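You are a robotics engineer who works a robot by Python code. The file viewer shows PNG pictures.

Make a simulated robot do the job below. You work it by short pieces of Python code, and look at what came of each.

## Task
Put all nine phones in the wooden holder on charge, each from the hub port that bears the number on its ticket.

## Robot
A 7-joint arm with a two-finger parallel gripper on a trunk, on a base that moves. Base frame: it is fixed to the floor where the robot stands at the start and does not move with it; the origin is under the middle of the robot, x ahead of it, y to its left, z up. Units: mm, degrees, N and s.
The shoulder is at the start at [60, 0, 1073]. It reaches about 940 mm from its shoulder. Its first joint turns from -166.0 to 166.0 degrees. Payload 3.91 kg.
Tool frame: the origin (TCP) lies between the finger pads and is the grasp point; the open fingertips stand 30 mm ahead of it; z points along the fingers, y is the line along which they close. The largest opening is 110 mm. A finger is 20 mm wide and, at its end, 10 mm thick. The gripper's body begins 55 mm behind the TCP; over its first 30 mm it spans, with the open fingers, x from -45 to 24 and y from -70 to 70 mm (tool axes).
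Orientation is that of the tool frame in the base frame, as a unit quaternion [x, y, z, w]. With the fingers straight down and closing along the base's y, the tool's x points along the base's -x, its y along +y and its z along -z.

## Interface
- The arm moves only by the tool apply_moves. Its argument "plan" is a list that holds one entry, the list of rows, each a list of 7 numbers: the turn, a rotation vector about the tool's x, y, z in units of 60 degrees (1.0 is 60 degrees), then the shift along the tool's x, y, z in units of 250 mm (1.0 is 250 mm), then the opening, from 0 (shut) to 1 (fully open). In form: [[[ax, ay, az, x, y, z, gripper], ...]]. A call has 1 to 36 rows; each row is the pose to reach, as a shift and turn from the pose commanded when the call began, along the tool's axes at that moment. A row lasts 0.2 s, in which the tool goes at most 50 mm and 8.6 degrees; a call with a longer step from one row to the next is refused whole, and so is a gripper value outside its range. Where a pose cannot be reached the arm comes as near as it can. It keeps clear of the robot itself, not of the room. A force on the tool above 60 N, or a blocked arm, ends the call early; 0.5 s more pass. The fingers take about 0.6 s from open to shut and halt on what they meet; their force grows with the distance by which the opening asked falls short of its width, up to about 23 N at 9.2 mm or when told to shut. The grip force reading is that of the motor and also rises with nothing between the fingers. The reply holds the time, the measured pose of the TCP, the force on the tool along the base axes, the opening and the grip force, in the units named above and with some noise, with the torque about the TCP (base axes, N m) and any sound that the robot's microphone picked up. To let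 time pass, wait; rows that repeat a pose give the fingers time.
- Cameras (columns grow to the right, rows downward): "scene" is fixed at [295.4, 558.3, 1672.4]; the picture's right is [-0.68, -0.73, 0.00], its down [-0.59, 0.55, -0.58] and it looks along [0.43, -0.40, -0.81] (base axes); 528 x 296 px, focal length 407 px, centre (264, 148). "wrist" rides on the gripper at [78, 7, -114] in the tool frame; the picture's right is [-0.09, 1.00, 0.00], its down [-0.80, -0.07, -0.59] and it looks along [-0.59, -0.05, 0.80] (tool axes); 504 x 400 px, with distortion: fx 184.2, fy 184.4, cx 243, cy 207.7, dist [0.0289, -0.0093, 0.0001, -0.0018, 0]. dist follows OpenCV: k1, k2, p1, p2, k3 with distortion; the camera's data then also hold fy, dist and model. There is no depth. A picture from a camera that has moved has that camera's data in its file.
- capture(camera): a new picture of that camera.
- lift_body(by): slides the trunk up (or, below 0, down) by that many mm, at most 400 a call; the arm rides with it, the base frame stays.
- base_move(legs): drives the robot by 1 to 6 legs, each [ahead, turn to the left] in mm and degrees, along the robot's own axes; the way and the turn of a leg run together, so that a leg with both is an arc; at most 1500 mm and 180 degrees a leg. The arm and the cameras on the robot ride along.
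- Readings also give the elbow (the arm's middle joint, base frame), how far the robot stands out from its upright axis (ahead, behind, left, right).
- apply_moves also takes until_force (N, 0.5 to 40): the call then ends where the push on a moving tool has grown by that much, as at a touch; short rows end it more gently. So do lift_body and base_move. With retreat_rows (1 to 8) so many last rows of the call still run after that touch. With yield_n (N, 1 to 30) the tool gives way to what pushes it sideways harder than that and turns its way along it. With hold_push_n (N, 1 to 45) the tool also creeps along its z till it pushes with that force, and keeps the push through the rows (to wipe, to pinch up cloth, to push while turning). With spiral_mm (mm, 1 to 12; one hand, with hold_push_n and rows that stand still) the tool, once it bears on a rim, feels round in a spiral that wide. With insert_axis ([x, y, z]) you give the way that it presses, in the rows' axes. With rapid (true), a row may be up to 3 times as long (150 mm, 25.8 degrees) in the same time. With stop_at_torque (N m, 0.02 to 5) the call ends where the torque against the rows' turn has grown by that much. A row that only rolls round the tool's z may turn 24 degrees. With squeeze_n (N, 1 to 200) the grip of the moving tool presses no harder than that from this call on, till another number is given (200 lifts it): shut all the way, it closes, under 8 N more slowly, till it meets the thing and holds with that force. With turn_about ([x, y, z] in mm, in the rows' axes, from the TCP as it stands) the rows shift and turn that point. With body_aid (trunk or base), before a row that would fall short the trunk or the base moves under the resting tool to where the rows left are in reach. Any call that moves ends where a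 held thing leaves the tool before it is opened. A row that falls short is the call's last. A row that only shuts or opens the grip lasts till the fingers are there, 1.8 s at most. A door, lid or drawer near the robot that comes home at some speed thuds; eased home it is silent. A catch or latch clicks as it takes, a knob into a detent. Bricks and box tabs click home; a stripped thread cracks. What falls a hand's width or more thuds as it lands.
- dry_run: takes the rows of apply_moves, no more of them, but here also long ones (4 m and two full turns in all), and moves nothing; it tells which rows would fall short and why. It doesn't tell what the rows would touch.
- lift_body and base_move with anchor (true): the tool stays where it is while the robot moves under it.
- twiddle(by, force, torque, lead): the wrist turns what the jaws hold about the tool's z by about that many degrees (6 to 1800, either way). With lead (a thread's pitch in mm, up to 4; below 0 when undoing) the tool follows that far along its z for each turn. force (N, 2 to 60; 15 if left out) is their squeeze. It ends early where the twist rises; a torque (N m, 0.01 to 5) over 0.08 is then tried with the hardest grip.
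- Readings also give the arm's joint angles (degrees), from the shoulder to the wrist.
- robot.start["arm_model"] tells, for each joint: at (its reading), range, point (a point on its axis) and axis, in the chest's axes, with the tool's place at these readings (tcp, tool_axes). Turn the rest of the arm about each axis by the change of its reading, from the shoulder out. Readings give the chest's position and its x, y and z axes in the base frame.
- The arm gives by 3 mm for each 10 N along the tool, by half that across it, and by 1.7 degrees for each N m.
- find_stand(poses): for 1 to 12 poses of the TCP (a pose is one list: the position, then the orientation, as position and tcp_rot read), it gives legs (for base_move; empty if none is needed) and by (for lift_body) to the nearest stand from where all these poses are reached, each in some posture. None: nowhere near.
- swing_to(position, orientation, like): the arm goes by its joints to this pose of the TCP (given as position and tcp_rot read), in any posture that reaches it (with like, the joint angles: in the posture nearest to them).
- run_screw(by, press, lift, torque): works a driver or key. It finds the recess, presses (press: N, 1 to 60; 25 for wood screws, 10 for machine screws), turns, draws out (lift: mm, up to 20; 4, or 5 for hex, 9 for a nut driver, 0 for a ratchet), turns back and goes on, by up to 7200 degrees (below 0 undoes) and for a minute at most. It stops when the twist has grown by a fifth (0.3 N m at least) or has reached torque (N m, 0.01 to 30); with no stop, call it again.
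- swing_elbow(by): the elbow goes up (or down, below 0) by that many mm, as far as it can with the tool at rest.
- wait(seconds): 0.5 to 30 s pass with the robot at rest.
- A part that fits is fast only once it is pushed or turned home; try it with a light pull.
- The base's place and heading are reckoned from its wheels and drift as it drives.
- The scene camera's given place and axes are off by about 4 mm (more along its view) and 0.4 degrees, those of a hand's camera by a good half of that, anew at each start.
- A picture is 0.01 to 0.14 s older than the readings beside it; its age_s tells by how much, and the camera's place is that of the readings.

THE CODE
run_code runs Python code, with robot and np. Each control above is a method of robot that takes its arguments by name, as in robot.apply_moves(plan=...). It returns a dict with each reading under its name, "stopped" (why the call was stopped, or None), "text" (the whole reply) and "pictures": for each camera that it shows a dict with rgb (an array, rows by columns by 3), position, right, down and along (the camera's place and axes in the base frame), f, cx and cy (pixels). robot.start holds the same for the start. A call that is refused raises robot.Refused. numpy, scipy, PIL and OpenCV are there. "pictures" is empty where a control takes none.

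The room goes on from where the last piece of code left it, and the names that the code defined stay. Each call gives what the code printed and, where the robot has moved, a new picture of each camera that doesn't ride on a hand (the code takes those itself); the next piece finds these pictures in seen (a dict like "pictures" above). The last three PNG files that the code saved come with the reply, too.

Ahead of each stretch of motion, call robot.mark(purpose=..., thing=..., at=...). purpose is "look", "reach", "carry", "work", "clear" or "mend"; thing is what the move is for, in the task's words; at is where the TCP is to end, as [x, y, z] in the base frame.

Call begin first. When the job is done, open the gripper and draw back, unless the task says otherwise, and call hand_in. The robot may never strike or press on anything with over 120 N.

Request:
begin()

```text
The code runs in /workdir/runs/start0.
time_s: 0.0
position: [421.1, -215.9, 1091.9]
tcp_rot: [0.0, 1.0, 0.0, 0.0]
contact_force: [0.8, 0.7, -0.2]
wrist_torque: [0.02, -0.02, -0.03]
grip_width: 109.7
gripper_force: 0.0
joint angles: [23.6, 9.6, -8.1, 110.9, 1.6, 59.6, -32.4]
elbow: [152.4, -46.9, 1442.3]
trunk travel left (down, up): [-518.0, 92.0]
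robot x, y, heading: [-2.1, -2.6, -0.1]
stands out: [478.0, 250.0, 258.0, 286.0]
chest position: [-0.9, -0.0, 1072.6]
chest axes: [[1.0, 0.0, 0.0], [0.0, 1.0, 0.0], [0.0, 0.0, 1.0]]
at 0 s; pictures: scene
```

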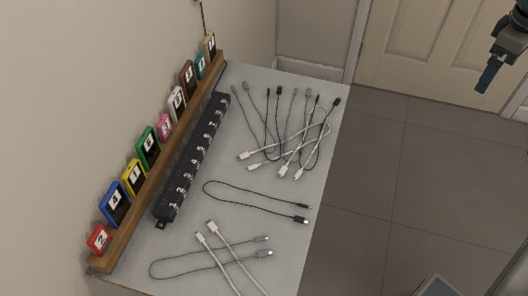

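```python
from PIL import Image
import cv2
print(robot.start.keys())
for k,v in robot.start.items():
    if k!='pictures': print(k, v)
s=robot.capture(camera='scene'); w=robot.capture(camera='wrist')
print(s.keys()); 
S=s['pictures']['scene']; W=w['pictures']['wrist']
print({k:v for k,v in S.items() if k!='rgb'}); print({k:v for k,v in W.items() if k!='rgb'})
Image.fromarray(S['rgb']).resize((1584,888),Image.LANCZOS).save('s.png')
Image.fromarray(W['rgb']).resize((1512,1200),Image.LANCZOS).save('w.png')
```

```text
dict_keys(['stopped', 'text', 'time_s', 'position', 'tcp_rot', 'contact_force', 'wrist_torque', 'grip_width', 'gripper_force', 'joint angles', 'elbow', 'trunk travel left (down, up)', 'robot x, y, heading', 'stands out', 'chest position', 'chest axes', 'pictures', 'arm_model'])
stopped None
text time_s: 0.0
position: [421.1, -215.9, 1091.9]
tcp_rot: [0.0, 1.0, 0.0, 0.0]
contact_force: [0.8, 0.7, -0.2]
wrist_torque: [0.02, -0.02, -0.03]
grip_width: 109.7
gripper_force: 0.0
joint angles: [23.6, 9.6, -8.1, 110.9, 1.6, 59.6, -32.4]
elbow: [152.4, -46.9, 1442.3]
trunk travel left (down, up): [-518.0, 92.0]
robot x, y, heading: [-2.1, -2.6, -0.1]
stands out: [478.0, 250.0, 258.0, 286.0]
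chest position: [-0.9, -0.0, 1072.6]
chest axes: [[1.0, 0.0, 0.0], [0.0, 1.0, 0.0], [0.0, 0.0, 1.0]]
time_s 0.0
position [421.1, -215.9, 1091.9]
tcp_rot [0.0, 1.0, 0.0, 0.0]
contact_force [0.8, 0.7, -0.2]
wrist_torque [0.02, -0.02, -0.03]
grip_width 109.7
gripper_force 0.0
joint angles [23.6, 9.6, -8.1, 110.9, 1.6, 59.6, -32.4]
elbow [152.4, -46.9, 1442.3]
trunk travel left (down, up) [-518.0, 92.0]
robot x, y, heading [-2.1, -2.6, -0.1]
stands out [478.0, 250.0, 258.0, 286.0]
chest position [-0.9, -0.0, 1072.6]
chest axes [[1.0, 0.0, 0.0], [0.0, 1.0, 0.0], [0.0, 0.0, 1.0]]
arm_model {'at': [23.57, 9.6, -8.13, 110.86, 1.57, 59.65, -32.38], 'range': [[-164.0, 164.0], [-84.0, 118.0], [-147.0, 147.0], [2.0, 147.0], [-164.0, 164.0], [-115.0, 115.0], [-172.0, 172.0]], 'point': [[60.0, 0.0, -159.9], [60.0, 0.0, 0.1], [77.4, -7.6, 112.5], [149.7, -45.0, 368.5], [248.0, -106.1, 344.5], [421.5, -216.1, 224.3], [421.5, -216.1, 154.3]], 'axis': [[0.0, 0.0, -1.0], [0.3999, 0.9166, 0.0], [0.1528, -0.0667, 0.986], [0.5237, 0.8516, -0.0236], [0.7288, -0.4621, -0.5053], [0.5356, 0.8445, 0.0], [0.0, 0.0, -1.0]], 'slides': [False, False, False, False, False, False, False], 'tcp': [421.5, -216.1, 19.3], 'tool_axes': [[-1.0, 0.0001, 0.0], [0.0001, 1.0, 0.0], [0.0, 0.0, -1.0]]}
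dict_keys(['stopped', 'text', 'taken', 'pictures'])
{'position': array([ 295.4,  558.3, 1672.4]), 'right': array([-0.6828, -0.7306,  0.    ]), 'down': array([-0.5938,  0.5549, -0.5827]), 'along': array([ 0.4257, -0.3979, -0.8127]), 'f': 406.6, 'cx': 264.0, 'cy': 148.0, 'age_s': 0.059}
{'position': array([ 343.7, -210.3, 1205.1]), 'right': array([8.660e-02, 9.962e-01, 6.000e-04]), 'down': array([ 0.8011, -0.0699,  0.5945]), 'along': array([ 0.5922, -0.051 , -0.8041]), 'f': 184.2, 'cx': 243.0, 'cy': 207.7, 'fy': 184.4, 'dist': array([ 0.0289, -0.0093,  0.0001, -0.0018,  0.    ]), 'model': 'radial', 'age_s': 0.037}
at 0 s; pictures: s.png, w.png
```

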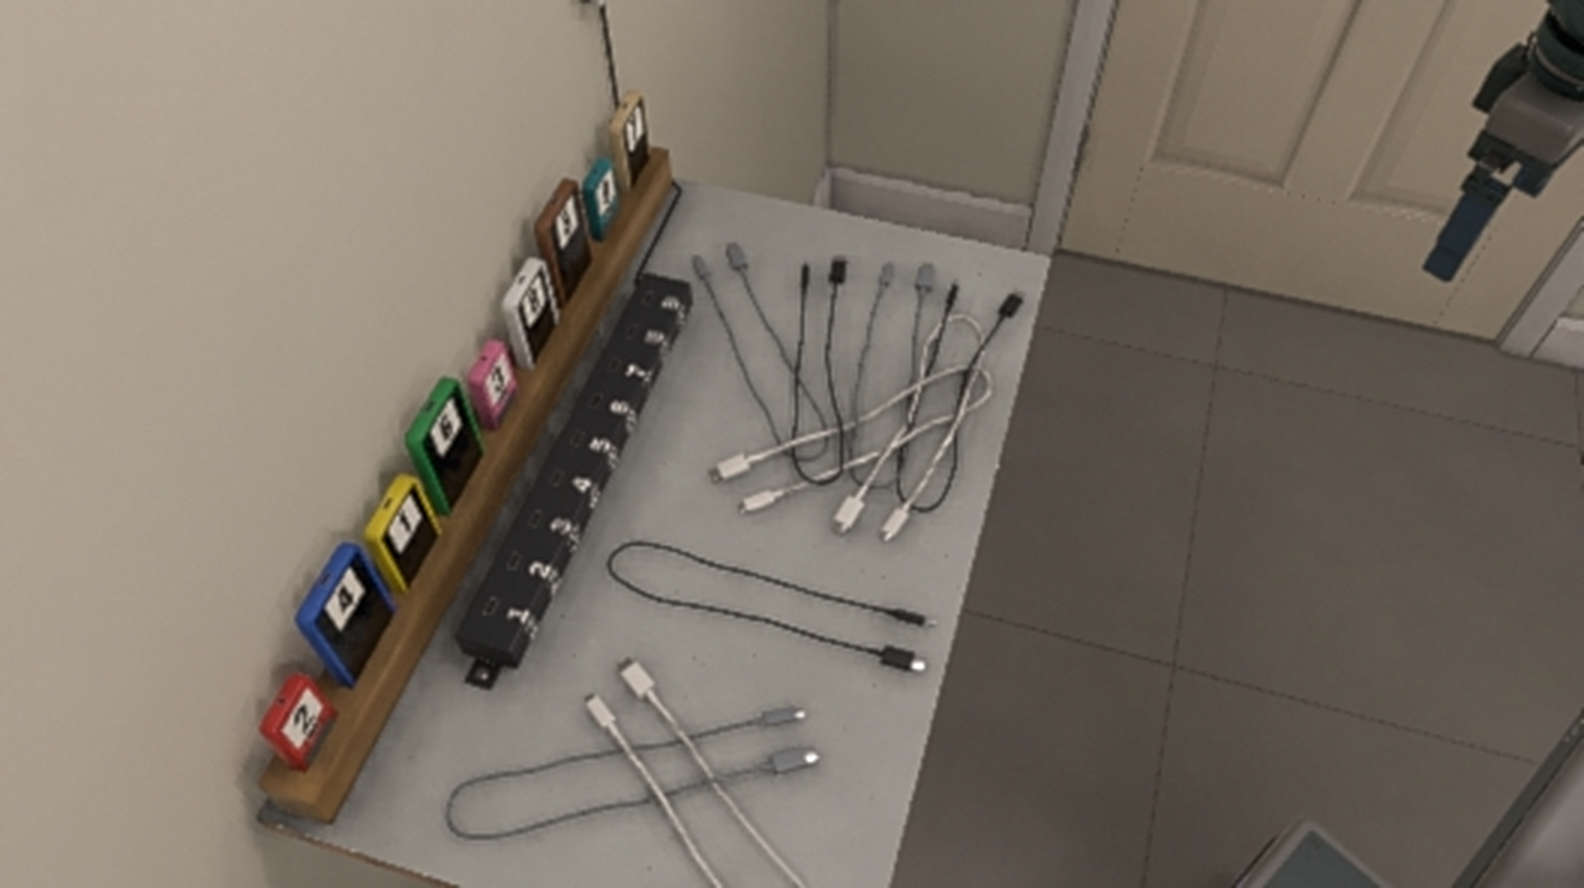

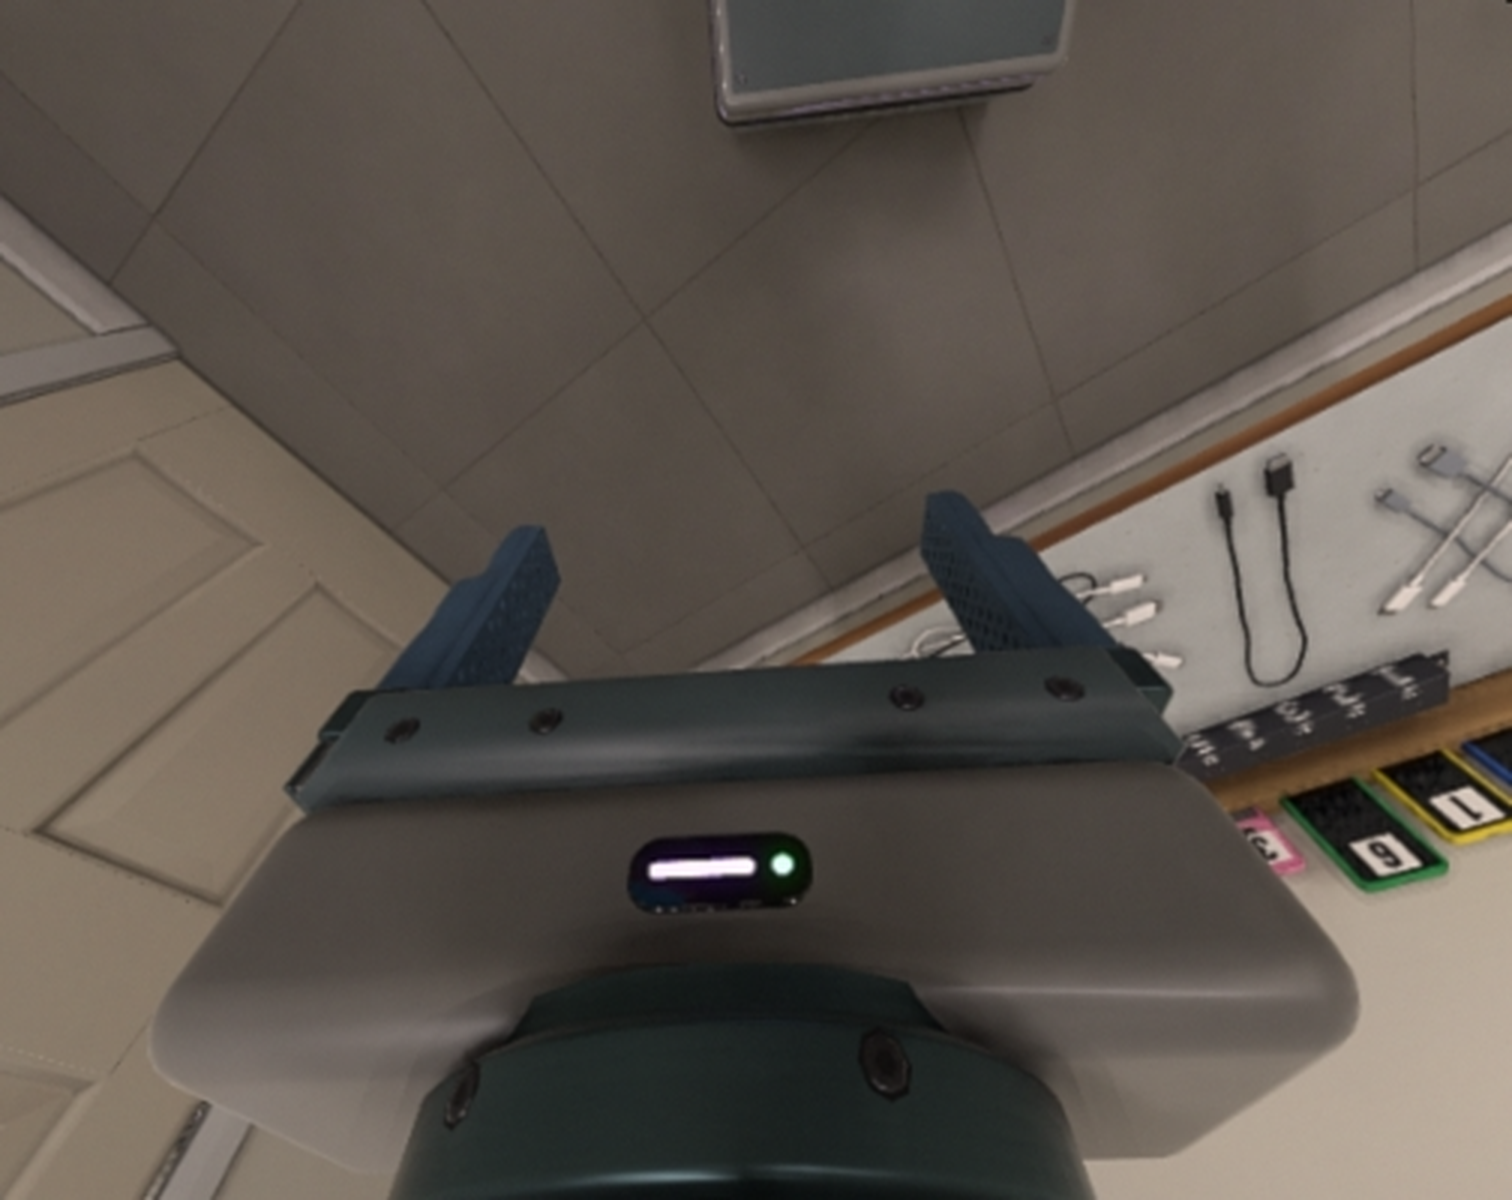

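```python
from scipy.spatial.transform import Rotation as Rot
import pickle, os
def cap(cam,n=1):
    ims=[];
    for i in range(n):
        p=robot.capture(camera=cam)['pictures'][cam]; ims.append(p['rgb'].astype(np.float32))
    p=dict(p); p['rgb']=np.mean(ims,0); return p
def ray(P,uv):
    uv=np.array(uv,float)
    if 'dist' in P and P.get('dist') is not None:
        K=np.array([[P['f'],0,P['cx']],[0,P['fy'],P['cy']],[0,0,1]])
        x,y=cv2.undistortPoints(uv.reshape(1,1,2),K,np.array(P['dist'])).ravel()
    else: x,y=(uv[0]-P['cx'])/P['f'],(uv[1]-P['cy'])/P['f']
    d=x*np.array(P['right'])+y*np.array(P['down'])+np.array(P['along']); return d/np.linalg.norm(d)
def proj(P,X):
    X=np.array(X,float); d=X-np.array(P['position'])
    z=d@P['along']; x=d@P['right']/z; y=d@P['down']/z
    if 'dist' in P and P.get('dist') is not None:
        k1,k2,p1,p2,k3=P['dist']; r2=x*x+y*y; f=1+k1*r2+k2*r2*r2+k3*r2**3
        x,y=x*f+2*p1*x*y+p2*(r2+2*x*x), y*f+p1*(r2+2*y*y)+2*p2*x*y
    return np.stack([P['cx']+P['f']*x,P['cy']+P.get('fy',P['f'])*y],-1)
def tri(*obs):
    A=np.zeros((3,3));b=np.zeros(3)
    for P,uv in obs:
        d=ray(P,uv);M=np.eye(3)-np.outer(d,d);A+=M;b+=M@P['position']
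    X=np.linalg.solve(A,b)
    return X,[np.round(proj(P,X)-uv,1) for P,uv in obs]
def onz(P,uv,z):
    d=ray(P,uv);return P['position']+d*(z-P['position'][2])/d[2]
def crop(P,box,s,name,gam=1.0,grid=0):
    im=np.clip(P['rgb'],0,255)/255.
    im=(im**gam*255).astype(np.uint8)
    x0,y0,x1,y1=box
    I=Image.fromarray(im).crop(box).resize((int((x1-x0)*s),int((y1-y0)*s)),Image.BICUBIC)
    if grid:
        from PIL import ImageDraw
        D=ImageDraw.Draw(I)
        for x in range(int(np.ceil(x0/grid))*grid,x1,grid):
            D.line([((x-x0+.5)*s,0),((x-x0+.5)*s,8)],fill=(255,255,0)); D.text(((x-x0+.5)*s+2,8),str(x),fill=(255,255,0))
        for y in range(int(np.ceil(y0/grid))*grid,y1,grid):
            D.line([(0,(y-y0+.5)*s),(8,(y-y0+.5)*s)],fill=(255,255,0)); D.text((10,(y-y0+.5)*s-4),str(y),fill=(255,255,0))
    if name: I.save(name)
    return I
S0=cap('scene',12); W0=cap('wrist',12)
crop(S0,(70,10,250,290),5,'a.png',0.8,10)
crop(S0,(210,60,370,200),8,'b.png',1,10)
crop(W0,(290,130,504,310),6,'c.png',0.8,10)
print(robot.wait(seconds=0.5)['time_s'])
```

```text
0.5
at 1 s; pictures: scene, a.png, b.png, c.png
```

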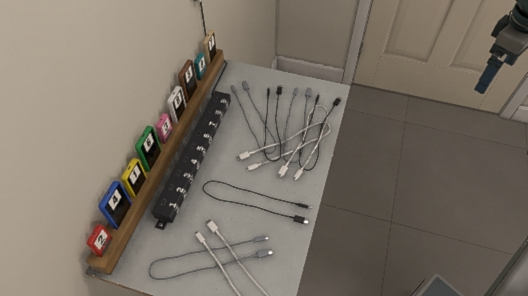

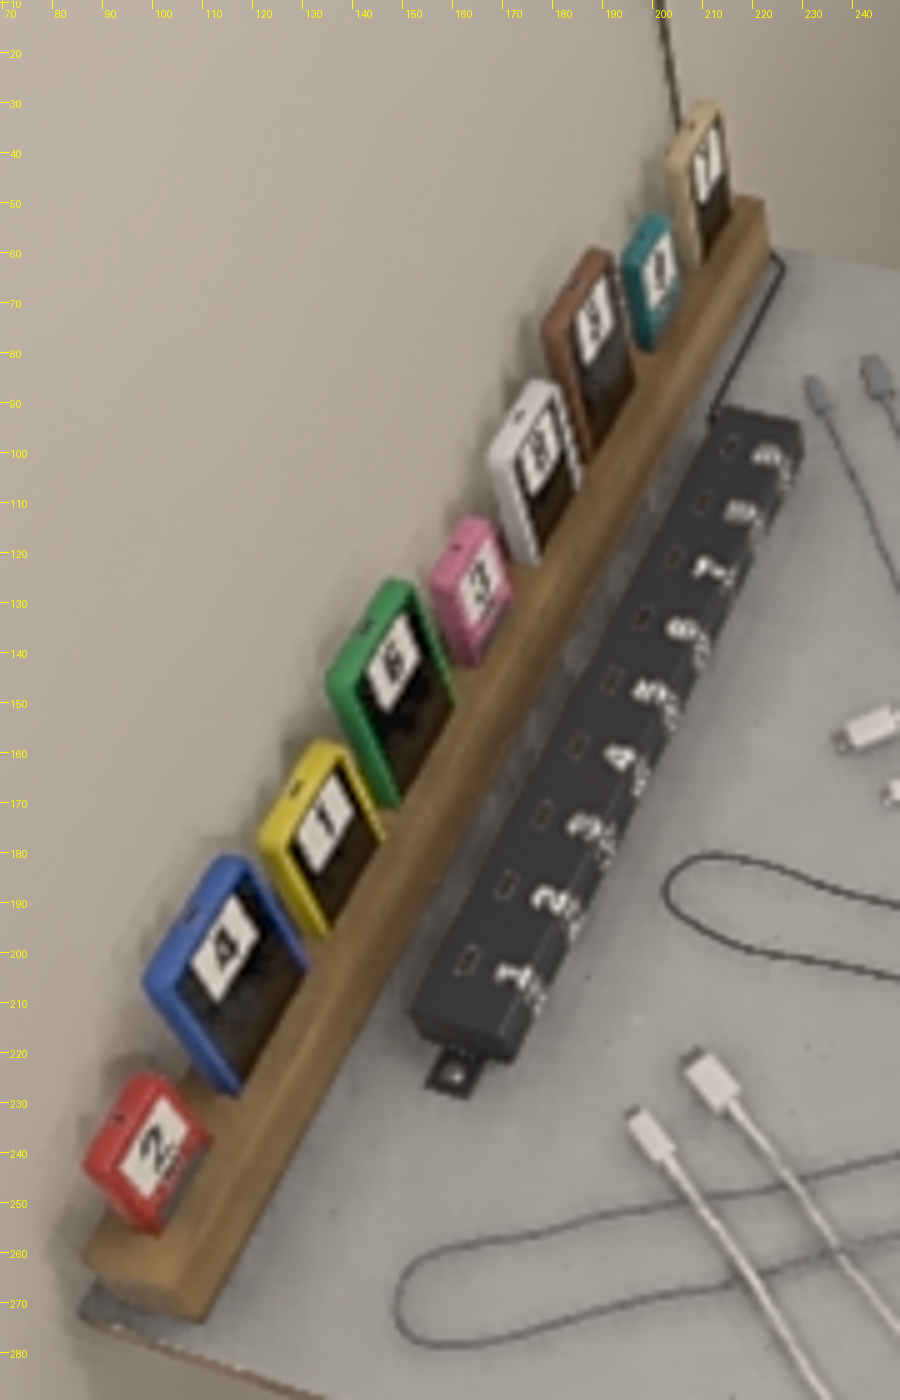

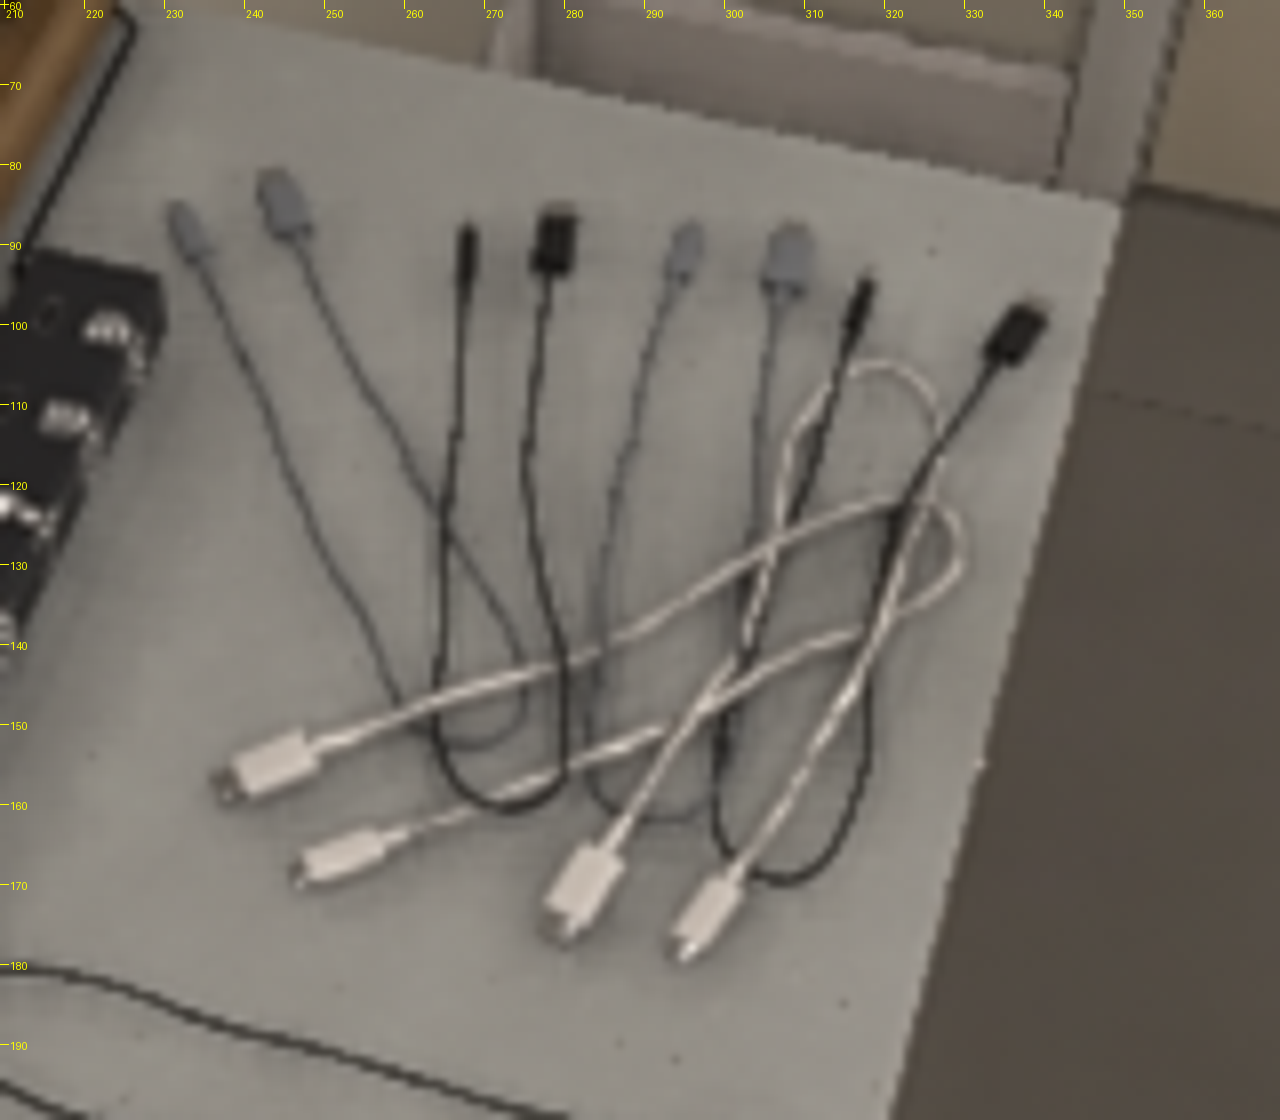

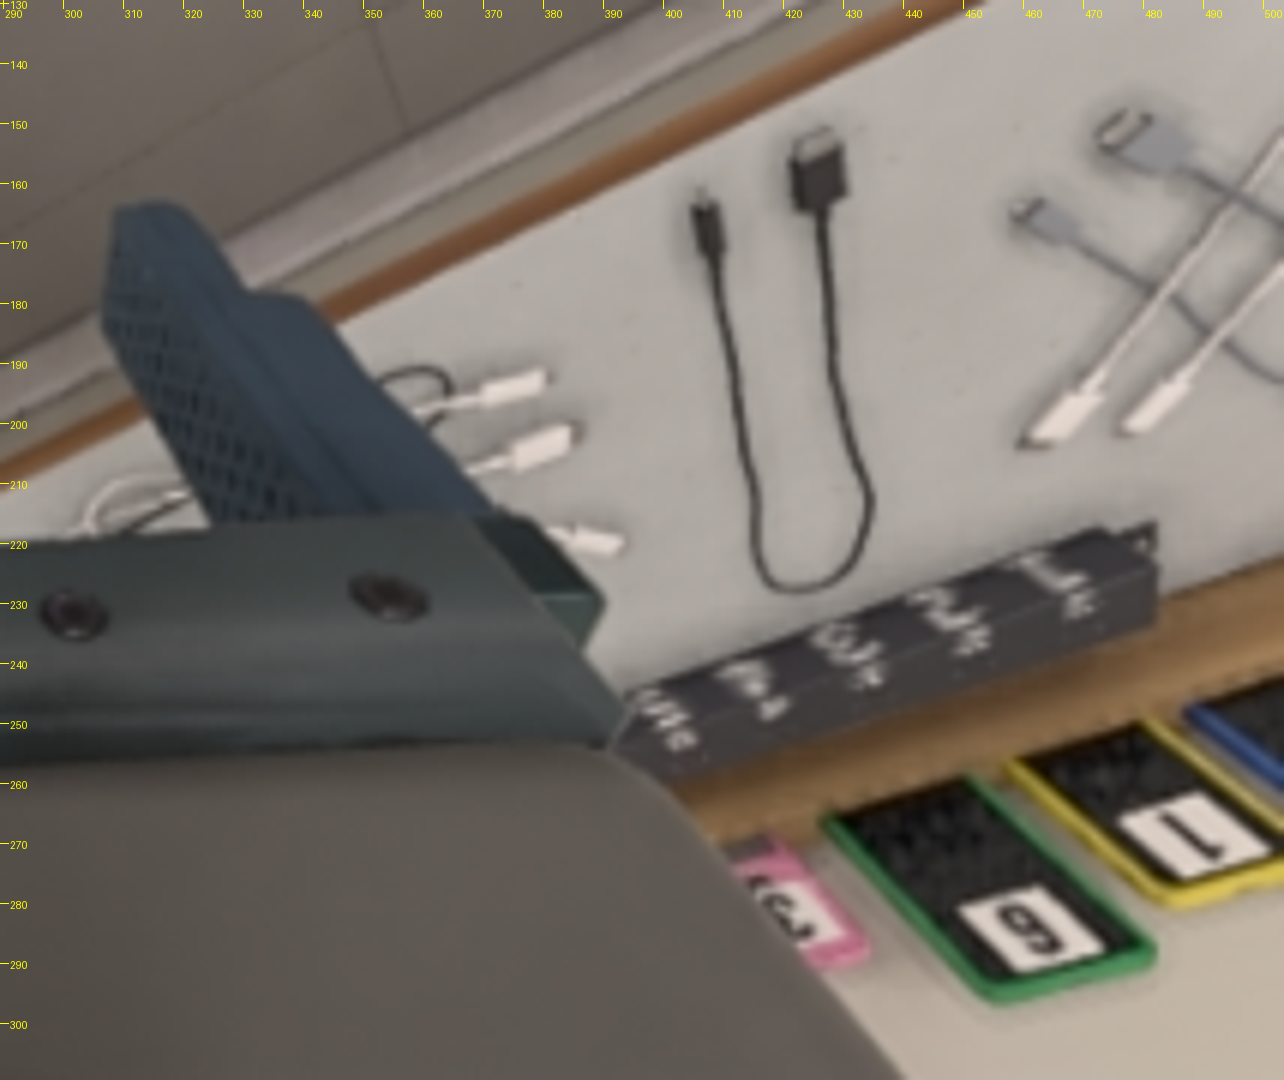

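```python
np.set_printoptions(precision=1,suppress=True)
pairs={'blackA':((300.3,219),(425.6,159)),'blackS':((302.3,205.3),(407.3,168)),'greyA':((263.5,253),(481,154)),'greyS':((259.3,238.3),(463,166)),
'whiteA':((211.7,225.8),(466.5,199)),'whiteS':((199.8,236.8),(481.8,197.5)),'wA2':((282.5,171),(379.3,204)),'wS2':((298,174),(375,193.8)),'ticket6':((148.3,142),(461,284)),'ticket1':((134.5,174),(488.5,268.5)),'screw':((160.5,224.5),(480,219))}
for k,(a,b) in pairs.items():
    print(k,*tri((S0,a),(W0,b)))
```

```text
blackA [549.1 202.6 784.5] [array([-0. , -0.1]), array([ 0. , -0.1])]
blackS [570.9 172.1 782.6] [array([0.2, 0.2]), array([-0.1,  0.3])]
greyA [547.7 324.3 784.3] [array([-0.1, -0.2]), array([ 0.1, -0.2])]
greyS [579.8 306.4 779.8] [array([0.3, 0.5]), array([-0.2,  0.6])]
whiteA [678.5 368.6 784.2] [array([0.2, 0.4]), array([-0.1,  0.4])]
whiteS [676.1 406.1 784.6] [array([0.1, 0.3]), array([-0.1,  0.3])]
wA2 [673.1 139.7 786.2] [array([0.1, 0.2]), array([-0.1,  0.2])]
wS2 [638.8 117.2 785.9] [array([0.2, 0.5]), array([-0.1,  0.5])]
ticket6 [893.  370.2 904.5] [array([0.3, 1. ]), array([-0.1,  0.9])]
ticket1 [853.5 439.  885. ] [array([0.3, 0.9]), array([-0.2,  0.8])]
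screw [761.5 455.7 782.8] [array([0.7, 1.5]), array([-0.4,  1.3])]
at 1 s; pictures: none, as the robot has not moved
```

```python
zt=780
for n,uv in {'front far corner':(349.5,85.3),'front near':(297,295),'back far':(226,60.5),'near-back corner':(86.5,273),'near side':(151,295),'front mid':(322,198)}.items():
    print(n,onz(S0,uv,zt))
for z in (805,810):
  print(z,[onz(S0,uv,z) for uv in [(163.3,201.5),(171,186.5),(178.3,172.2),(185.3,158.7),(192,145.3),(198.3,133),(204.3,121),(210,109.8),(215.5,98.7)]])
```

```text
front far corner [ 756.7 -228.2  780. ]
front near [431.1 334.6 780. ]
back far [1096.9  -24.7  780. ]
near-back corner [782.4 640.7 780. ]
near side [644.9 563.3 780. ]
front mid [553.  120.5 780. ]
805 [array([799.3, 417.9, 805. ]), array([820.8, 380.1, 805. ]), array([842.3, 342.4, 805. ]), array([863.4, 304.9, 805. ]), array([885.8, 266.4, 805. ]), array([907.1, 229.1, 805. ]), array([929. , 191.3, 805. ]), array([950.2, 154.3, 805. ]), array([972.4, 116.4, 805. ])]
810 [array([796.4, 418.7, 810. ]), array([817.7, 381.2, 810. ]), array([839.1, 343.7, 810. ]), array([860.1, 306.4, 810. ]), array([882.4, 268.1, 810. ]), array([903.5, 231. , 810. ]), array([925.4, 193.4, 810. ]), array([946.4, 156.7, 810. ]), array([968.5, 119. , 810. ])]
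at 1 s; pictures: none, as the robot has not moved
```

```python
TH=np.radians(30.0)
EA=np.array([np.cos(TH),np.sin(TH),0]);EB=np.array([-np.sin(TH),np.cos(TH),0]);EZ=np.array([0,0,1.])
RT=np.stack([EA,EB,EZ],1)
def T2B(p): return np.array(p,float)@RT.T
def B2T(p): return np.array(p,float)@RT
from PIL import ImageDraw
def topview(P,z,a0,a1,b0,b1,s,name,gam=1.0,grid=50,gain=1.0,marks=None):
    # picture: up = +a, left = +b
    aa=a1-(np.arange(int((a1-a0)*s))+.5)/s; bb=b1-(np.arange(int((b1-b0)*s))+.5)/s
    A,B=np.meshgrid(aa,bb,indexing='ij'); X=T2B(np.stack([A,B,np.full_like(A,z)],-1))
    uv=proj(P,X).astype(np.float32)
    im=cv2.remap(P['rgb'].astype(np.float32),uv[...,0],uv[...,1],cv2.INTER_CUBIC)
    im[((X-P['position'])@P['along'])<1]=0
    im=(np.clip(im*gain/255,0,1)**gam*255).astype(np.uint8); I=Image.fromarray(im); D=ImageDraw.Draw(I)
    if grid:
        for a in range(int(np.ceil(a0/grid))*grid,int(a1),grid):
            y=(a1-a)*s; D.line([(0,y),(10,y)],fill=(255,255,0)); D.text((12,y-5),str(a),fill=(255,255,0))
            for b in range(int(np.ceil(b0/grid))*grid,int(b1),grid):
                x=(b1-b)*s; D.ellipse([x-1,y-1,x+1,y+1],fill=(0,255,255))
        for b in range(int(np.ceil(b0/grid))*grid,int(b1),grid):
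            x=(b1-b)*s; D.line([(x,0),(x,10)],fill=(255,255,0)); D.text((x-10,12),str(b),fill=(255,255,0))
    for m in (marks or []):
        x=(b1-m[1])*s;y=(a1-m[0])*s; D.line([(x-5,y),(x+5,y)],fill=(255,0,0)); D.line([(x,y-5),(x,y+5)],fill=(255,0,0))
    if name: I.save(name)
    return I
topview(S0,783,500,1020,-620,220,1.8,'a.png')
print(B2T([893,370.2,904.5]),B2T([853.5,439,885]))
def ona(P,uv,a):
    d=ray(P,uv);return P['position']+d*(a-P['position']@EA)/(d@EA)
socks={'red2':(93.3,233),'blue4':(108,192.3),'yellow1':(129,167.2),'green6':(142.8,134.7),'pink3':(161,118.8),'white8':(173.4,92.5),'brown5':(184.7,66),'teal9':(197.7,56.5),'tan7':(207.7,34.5)}
for k,uv in socks.items(): print(k,B2T(ona(S0,uv,965)))
# base front corners from wrist picture
for uv in [(241,38),(355,21)]:
    print([onz(W0,uv,z) for z in (200,250,300)])
print(B2T(onz(S0,(180,0),780)))
```

```text
[ 958.5 -125.9  904.5] [958.7 -46.6 885. ]
red2 [965.  111.1 902.3]
blue4 [965.  32. 935.]
yellow1 [965.  -47.1 913.6]
green6 [ 965.  -125.3  934.7]
pink3 [ 965.  -204.9  899.8]
white8 [ 965.  -284.2  913.1]
brown5 [ 965.  -363.9  932.5]
teal9 [ 965.  -441.3  899. ]
tan7 [ 965.  -521.4  913.4]
[array([ 243.8, -208. ,  200. ]), array([ 248.8, -208.1,  250. ]), array([ 253.7, -208.2,  300. ])]
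[array([234.5, 233. , 200. ]), array([239.9, 210.9, 250. ]), array([245.3, 188.9, 300. ])]
[1208.9 -823.5  780. ]
at 1 s; pictures: a.png
```

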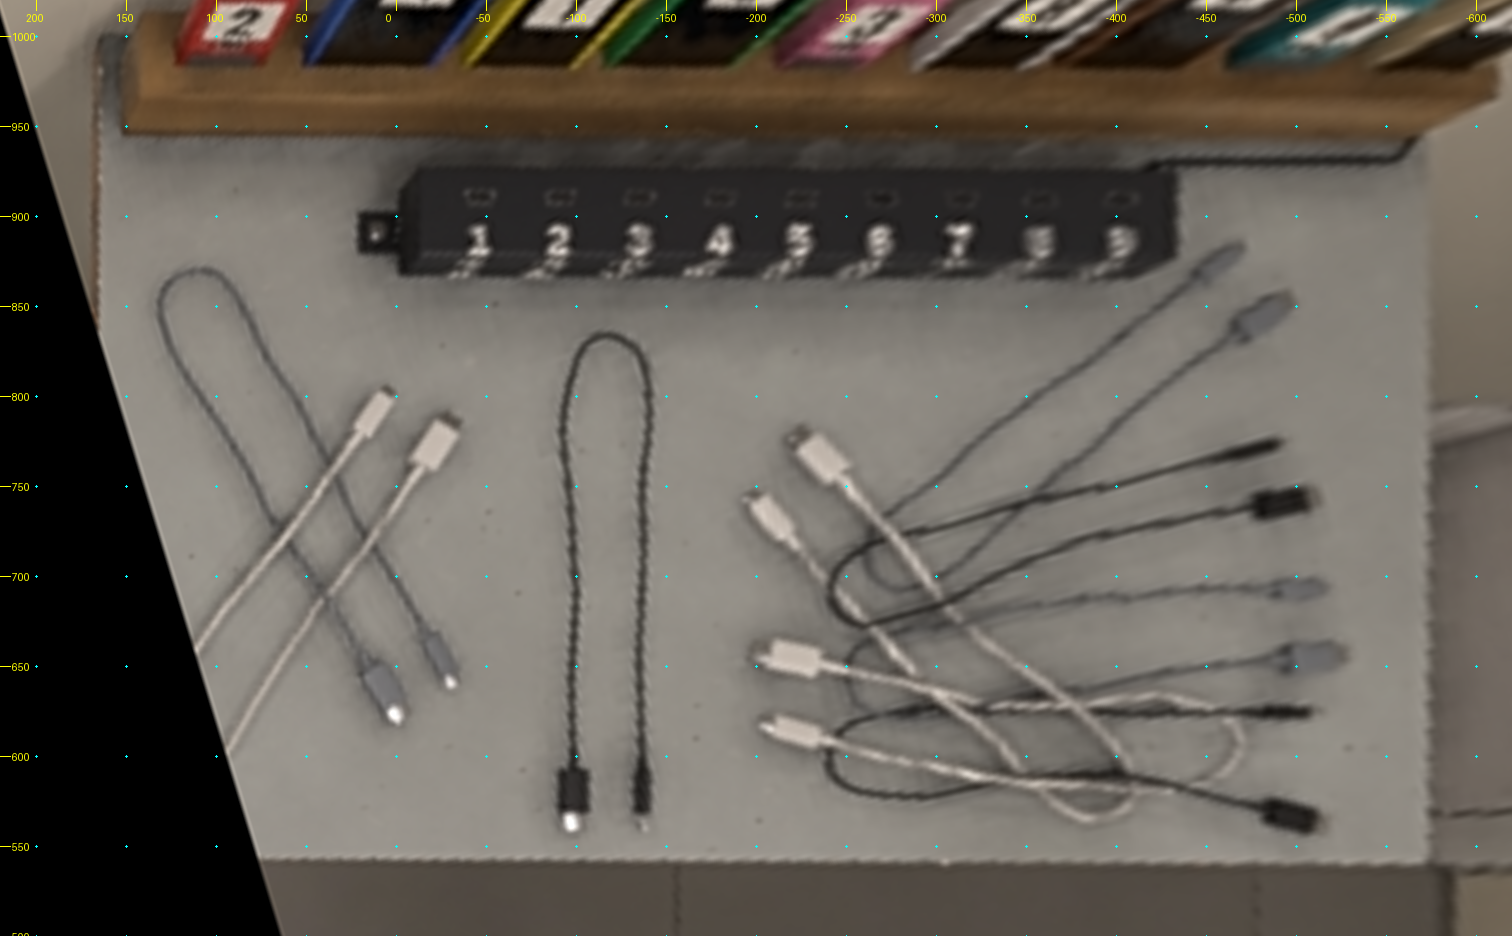

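```python
for uv in [(352,83.5),(499,114)]: print('door',B2T(onz(S0,uv,0)))
for uv in [(358,152),(277,196),(472,92)]: print('skirt',B2T(onz(W0,uv,0)))
AM=robot.start['arm_model']
Q0=np.array(AM['at']);PT=np.array(AM['point']);AX=np.array(AM['axis']);AX/=np.linalg.norm(AX,axis=1)[:,None]
RNG=np.array(AM['range'])
def fk(q,full=False):
    R=np.eye(3);t=np.zeros(3);pts=[];axs=[]
    for i in range(7):
        pts.append(R@PT[i]+t);axs.append(R@AX[i])
        Ri=Rot.from_rotvec(AX[i]*np.radians(q[i]-Q0[i])).as_matrix()
        t=t+R@(PT[i]-Ri@PT[i]);R=R@Ri
    p=R@np.array(AM['tcp'])+t;Rt=R@np.array(AM['tool_axes']).T
    return (p,Rt,np.array(pts),np.array(axs)) if full else (p,Rt)
print(fk(Q0))
from scipy.optimize import least_squares
def ik(p,R,q0):
    def f(q):
        pp,RR=fk(q); return np.r_[(pp-p),300*Rot.from_matrix(RR@R.T).as_rotvec(),0.03*(q-q0),0.03*q[2]]
    r=least_squares(f,np.clip(q0,RNG[:,0]+1,RNG[:,1]-1),bounds=(RNG[:,0],RNG[:,1])); return r.x,np.linalg.norm(r.fun[:6])
def Rpick(t,tilt=45):   # table frame; t = plug's tip direction (horizontal); tilt from vertical
    t=np.array([t[0],t[1],0.]);t/=np.linalg.norm(t);s,c=np.sin(np.radians(tilt)),np.cos(np.radians(tilt))
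    z=t*s-EZ*c;x=t*c+EZ*s;return np.stack([x,np.cross(z,x),z],1)
RINS=Rpick((-1,0),-45)
ch=np.array([245,-185,1073.])
for n,p,t in [('G1',(640,5),(-.87,-.48)),('B1',(580,-97),(-1,0)),('W1',(770,-20),(.85,-.53)),('W2',(765,-235),(.62,.78)),('W3',(655,-220),(.15,1)),('G2',(845,-480),(.55,-.83)),('B2',(740,-490),(.15,-1)),('B3',(567,-495),(-.25,-1))]:
    R=Rpick(t);P=np.array([p[0],p[1],785.])-R[:,2]*22
    print(n,*ik(P-ch,R,Q0))
for p in [(901,-38,825),(901,-385,825),(965,111,915),(965,-521,930)]:
    print(p,*ik(np.array(p)-RINS[:,2]*22-ch,RINS,Q0))
```

```text
door [  535.5 -1391.3     0. ]
door [ -260.5 -1395.4     0. ]
skirt [984.5  20.8   0. ]
skirt [ 981.9 -582.7    0. ]
skirt [999.1 623.1   0. ]
(array([ 421.5, -216.1,   19.3]), array([[-1.,  0.,  0.],
       [ 0.,  1.,  0.],
       [ 0.,  0., -1.]]))
G1 [-28.3  59.2   1.5  92.4  -0.8  73.4   1.2] 0.018362288700335724
B1 [-11.7  52.2  -0.3 113.9   9.7  58.7   2.9] 0.012213670182469667
W1 [ -28.6   51.3    9.9  119.8 -103.3   49.4  -15.4] 0.043918168909151074
W2 [ 27.9  50.2   2.2 122.1  94.   42.2  10.8] 0.026743387138476075
W3 [ 30.4  49.5  -0.4 125.9  64.   47.2   5.7] 0.014889820393674062
G2 [  25.6   54.5    7.4  106.9 -124.8   35.8  -27.2] 0.06235762208733688
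B2 [  18.3   51.8   -1.5  115.4 -104.8   39.2  -17.2] 0.05534429188005754
B3 [  27.2   48.5    0.   133.  -104.6   45.4    2. ] 0.06019529759667546
(901, -38, 825) [-18.6  47.5   0.1 112.7  30.1 -26.9 -14. ] 0.030797506906229167
(901, -385, 825) [ 43.6  52.   24.  108.8 -17.2 -17.7 -16.6] 0.03315871876544719
(965, 111, 915) [-22.8  48.8  11.9  87.3  92.1 -27.8 -76.1] 0.09715609182497685
(965, -521, 930) [ 52.3  53.3  30.2  81.6  17.5  13.4 -56.9] 0.04364759677642988
at 1 s; pictures: none, as the robot has not moved
```

```python
LOG=[]
def st(r,short=False):
    global last
    last=r; R=RT.T@Rot.from_quat(r['tcp_rot']).as_matrix()
    print('t',r['time_s'],'P',B2T(r['position']),'F',B2T(r['contact_force']),'w',r['grip_width'],'gf',r['gripper_force'],'q',np.round(r['joint angles']).astype(int),'stop',r['stopped'])
    extra=[l for l in r['text'].split('\n') if not any(l.startswith(k) for k in ('time_s','position','tcp_rot','contact_force','wrist_torque','grip_width','gripper_force','joint angles','elbow','trunk travel','robot x','stands out','chest'))]
    if extra: print('   ',extra)
robot.mark(purpose='reach',thing='cables on the table',at=T2B([666,-400,1092]).tolist())
r=robot.base_move(legs=[[150,-30],[168,60]]); st(r); print(r['text'])
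W1=cap('wrist',8); crop(W1,(0,0,504,260),3,'a.png',1,20)
```

```text
t 5.3 P [ 653.6 -417.  1092.9] F [-0.4  0.9 -0.2] w 109.7 gf 0.0 q [ 24  10  -8 111   2  60 -32] stop None
time_s: 5.3
position: [774.5, -34.3, 1092.9]
tcp_rot: [-0.239, 0.971, 0.0, 0.0]
contact_force: [-0.8, 0.6, -0.2]
wrist_torque: [0.02, 0.02, 0.02]
grip_width: 109.7
gripper_force: 0.0
joint angles: [23.5, 9.6, -8.1, 110.8, 1.6, 59.7, -32.3]
elbow: [453.6, -7.0, 1443.6]
trunk travel left (down, up): [-518.0, 92.0]
robot x, y, heading: [299.8, -40.0, 27.4]
stands out: [478.0, 250.0, 258.0, 286.0]
chest position: [302.2, -37.8, 1073.5]
chest axes: [[0.8852, 0.4653, -0.0001], [-0.4653, 0.8852, 0.0], [0.0001, 0.0, 1.0]]
at 5 s; pictures: scene, a.png
```

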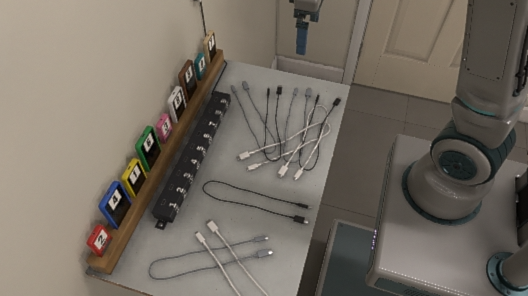

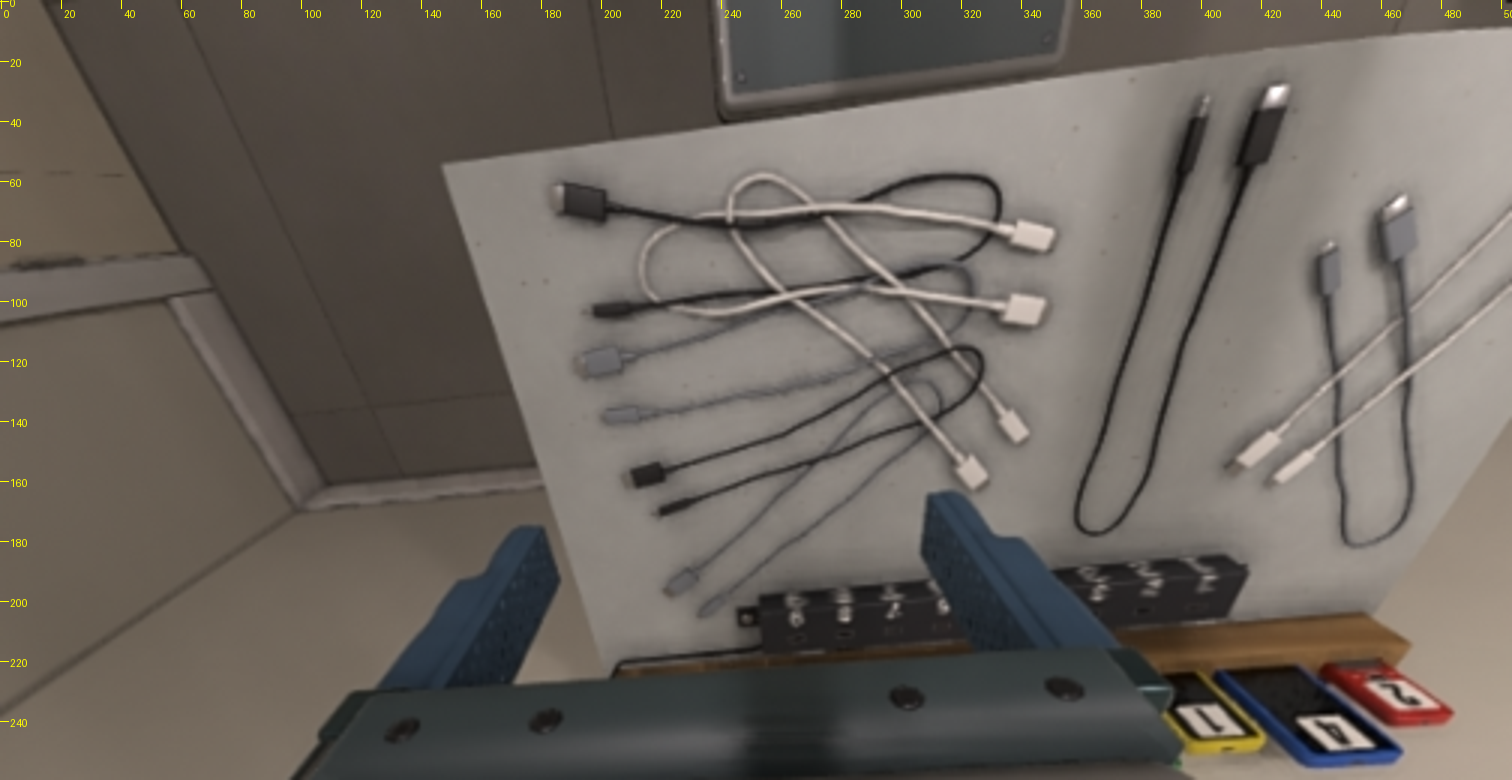

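```python
crop(W1,(175,45,365,215),8,'a.png',1,20)
crop(W1,(370,15,504,185),7,'b.png',1,20)
topview(W1,783,500,1020,-620,220,1.8,'c.png')
```

```text
at 5 s; pictures: a.png, b.png, c.png
```

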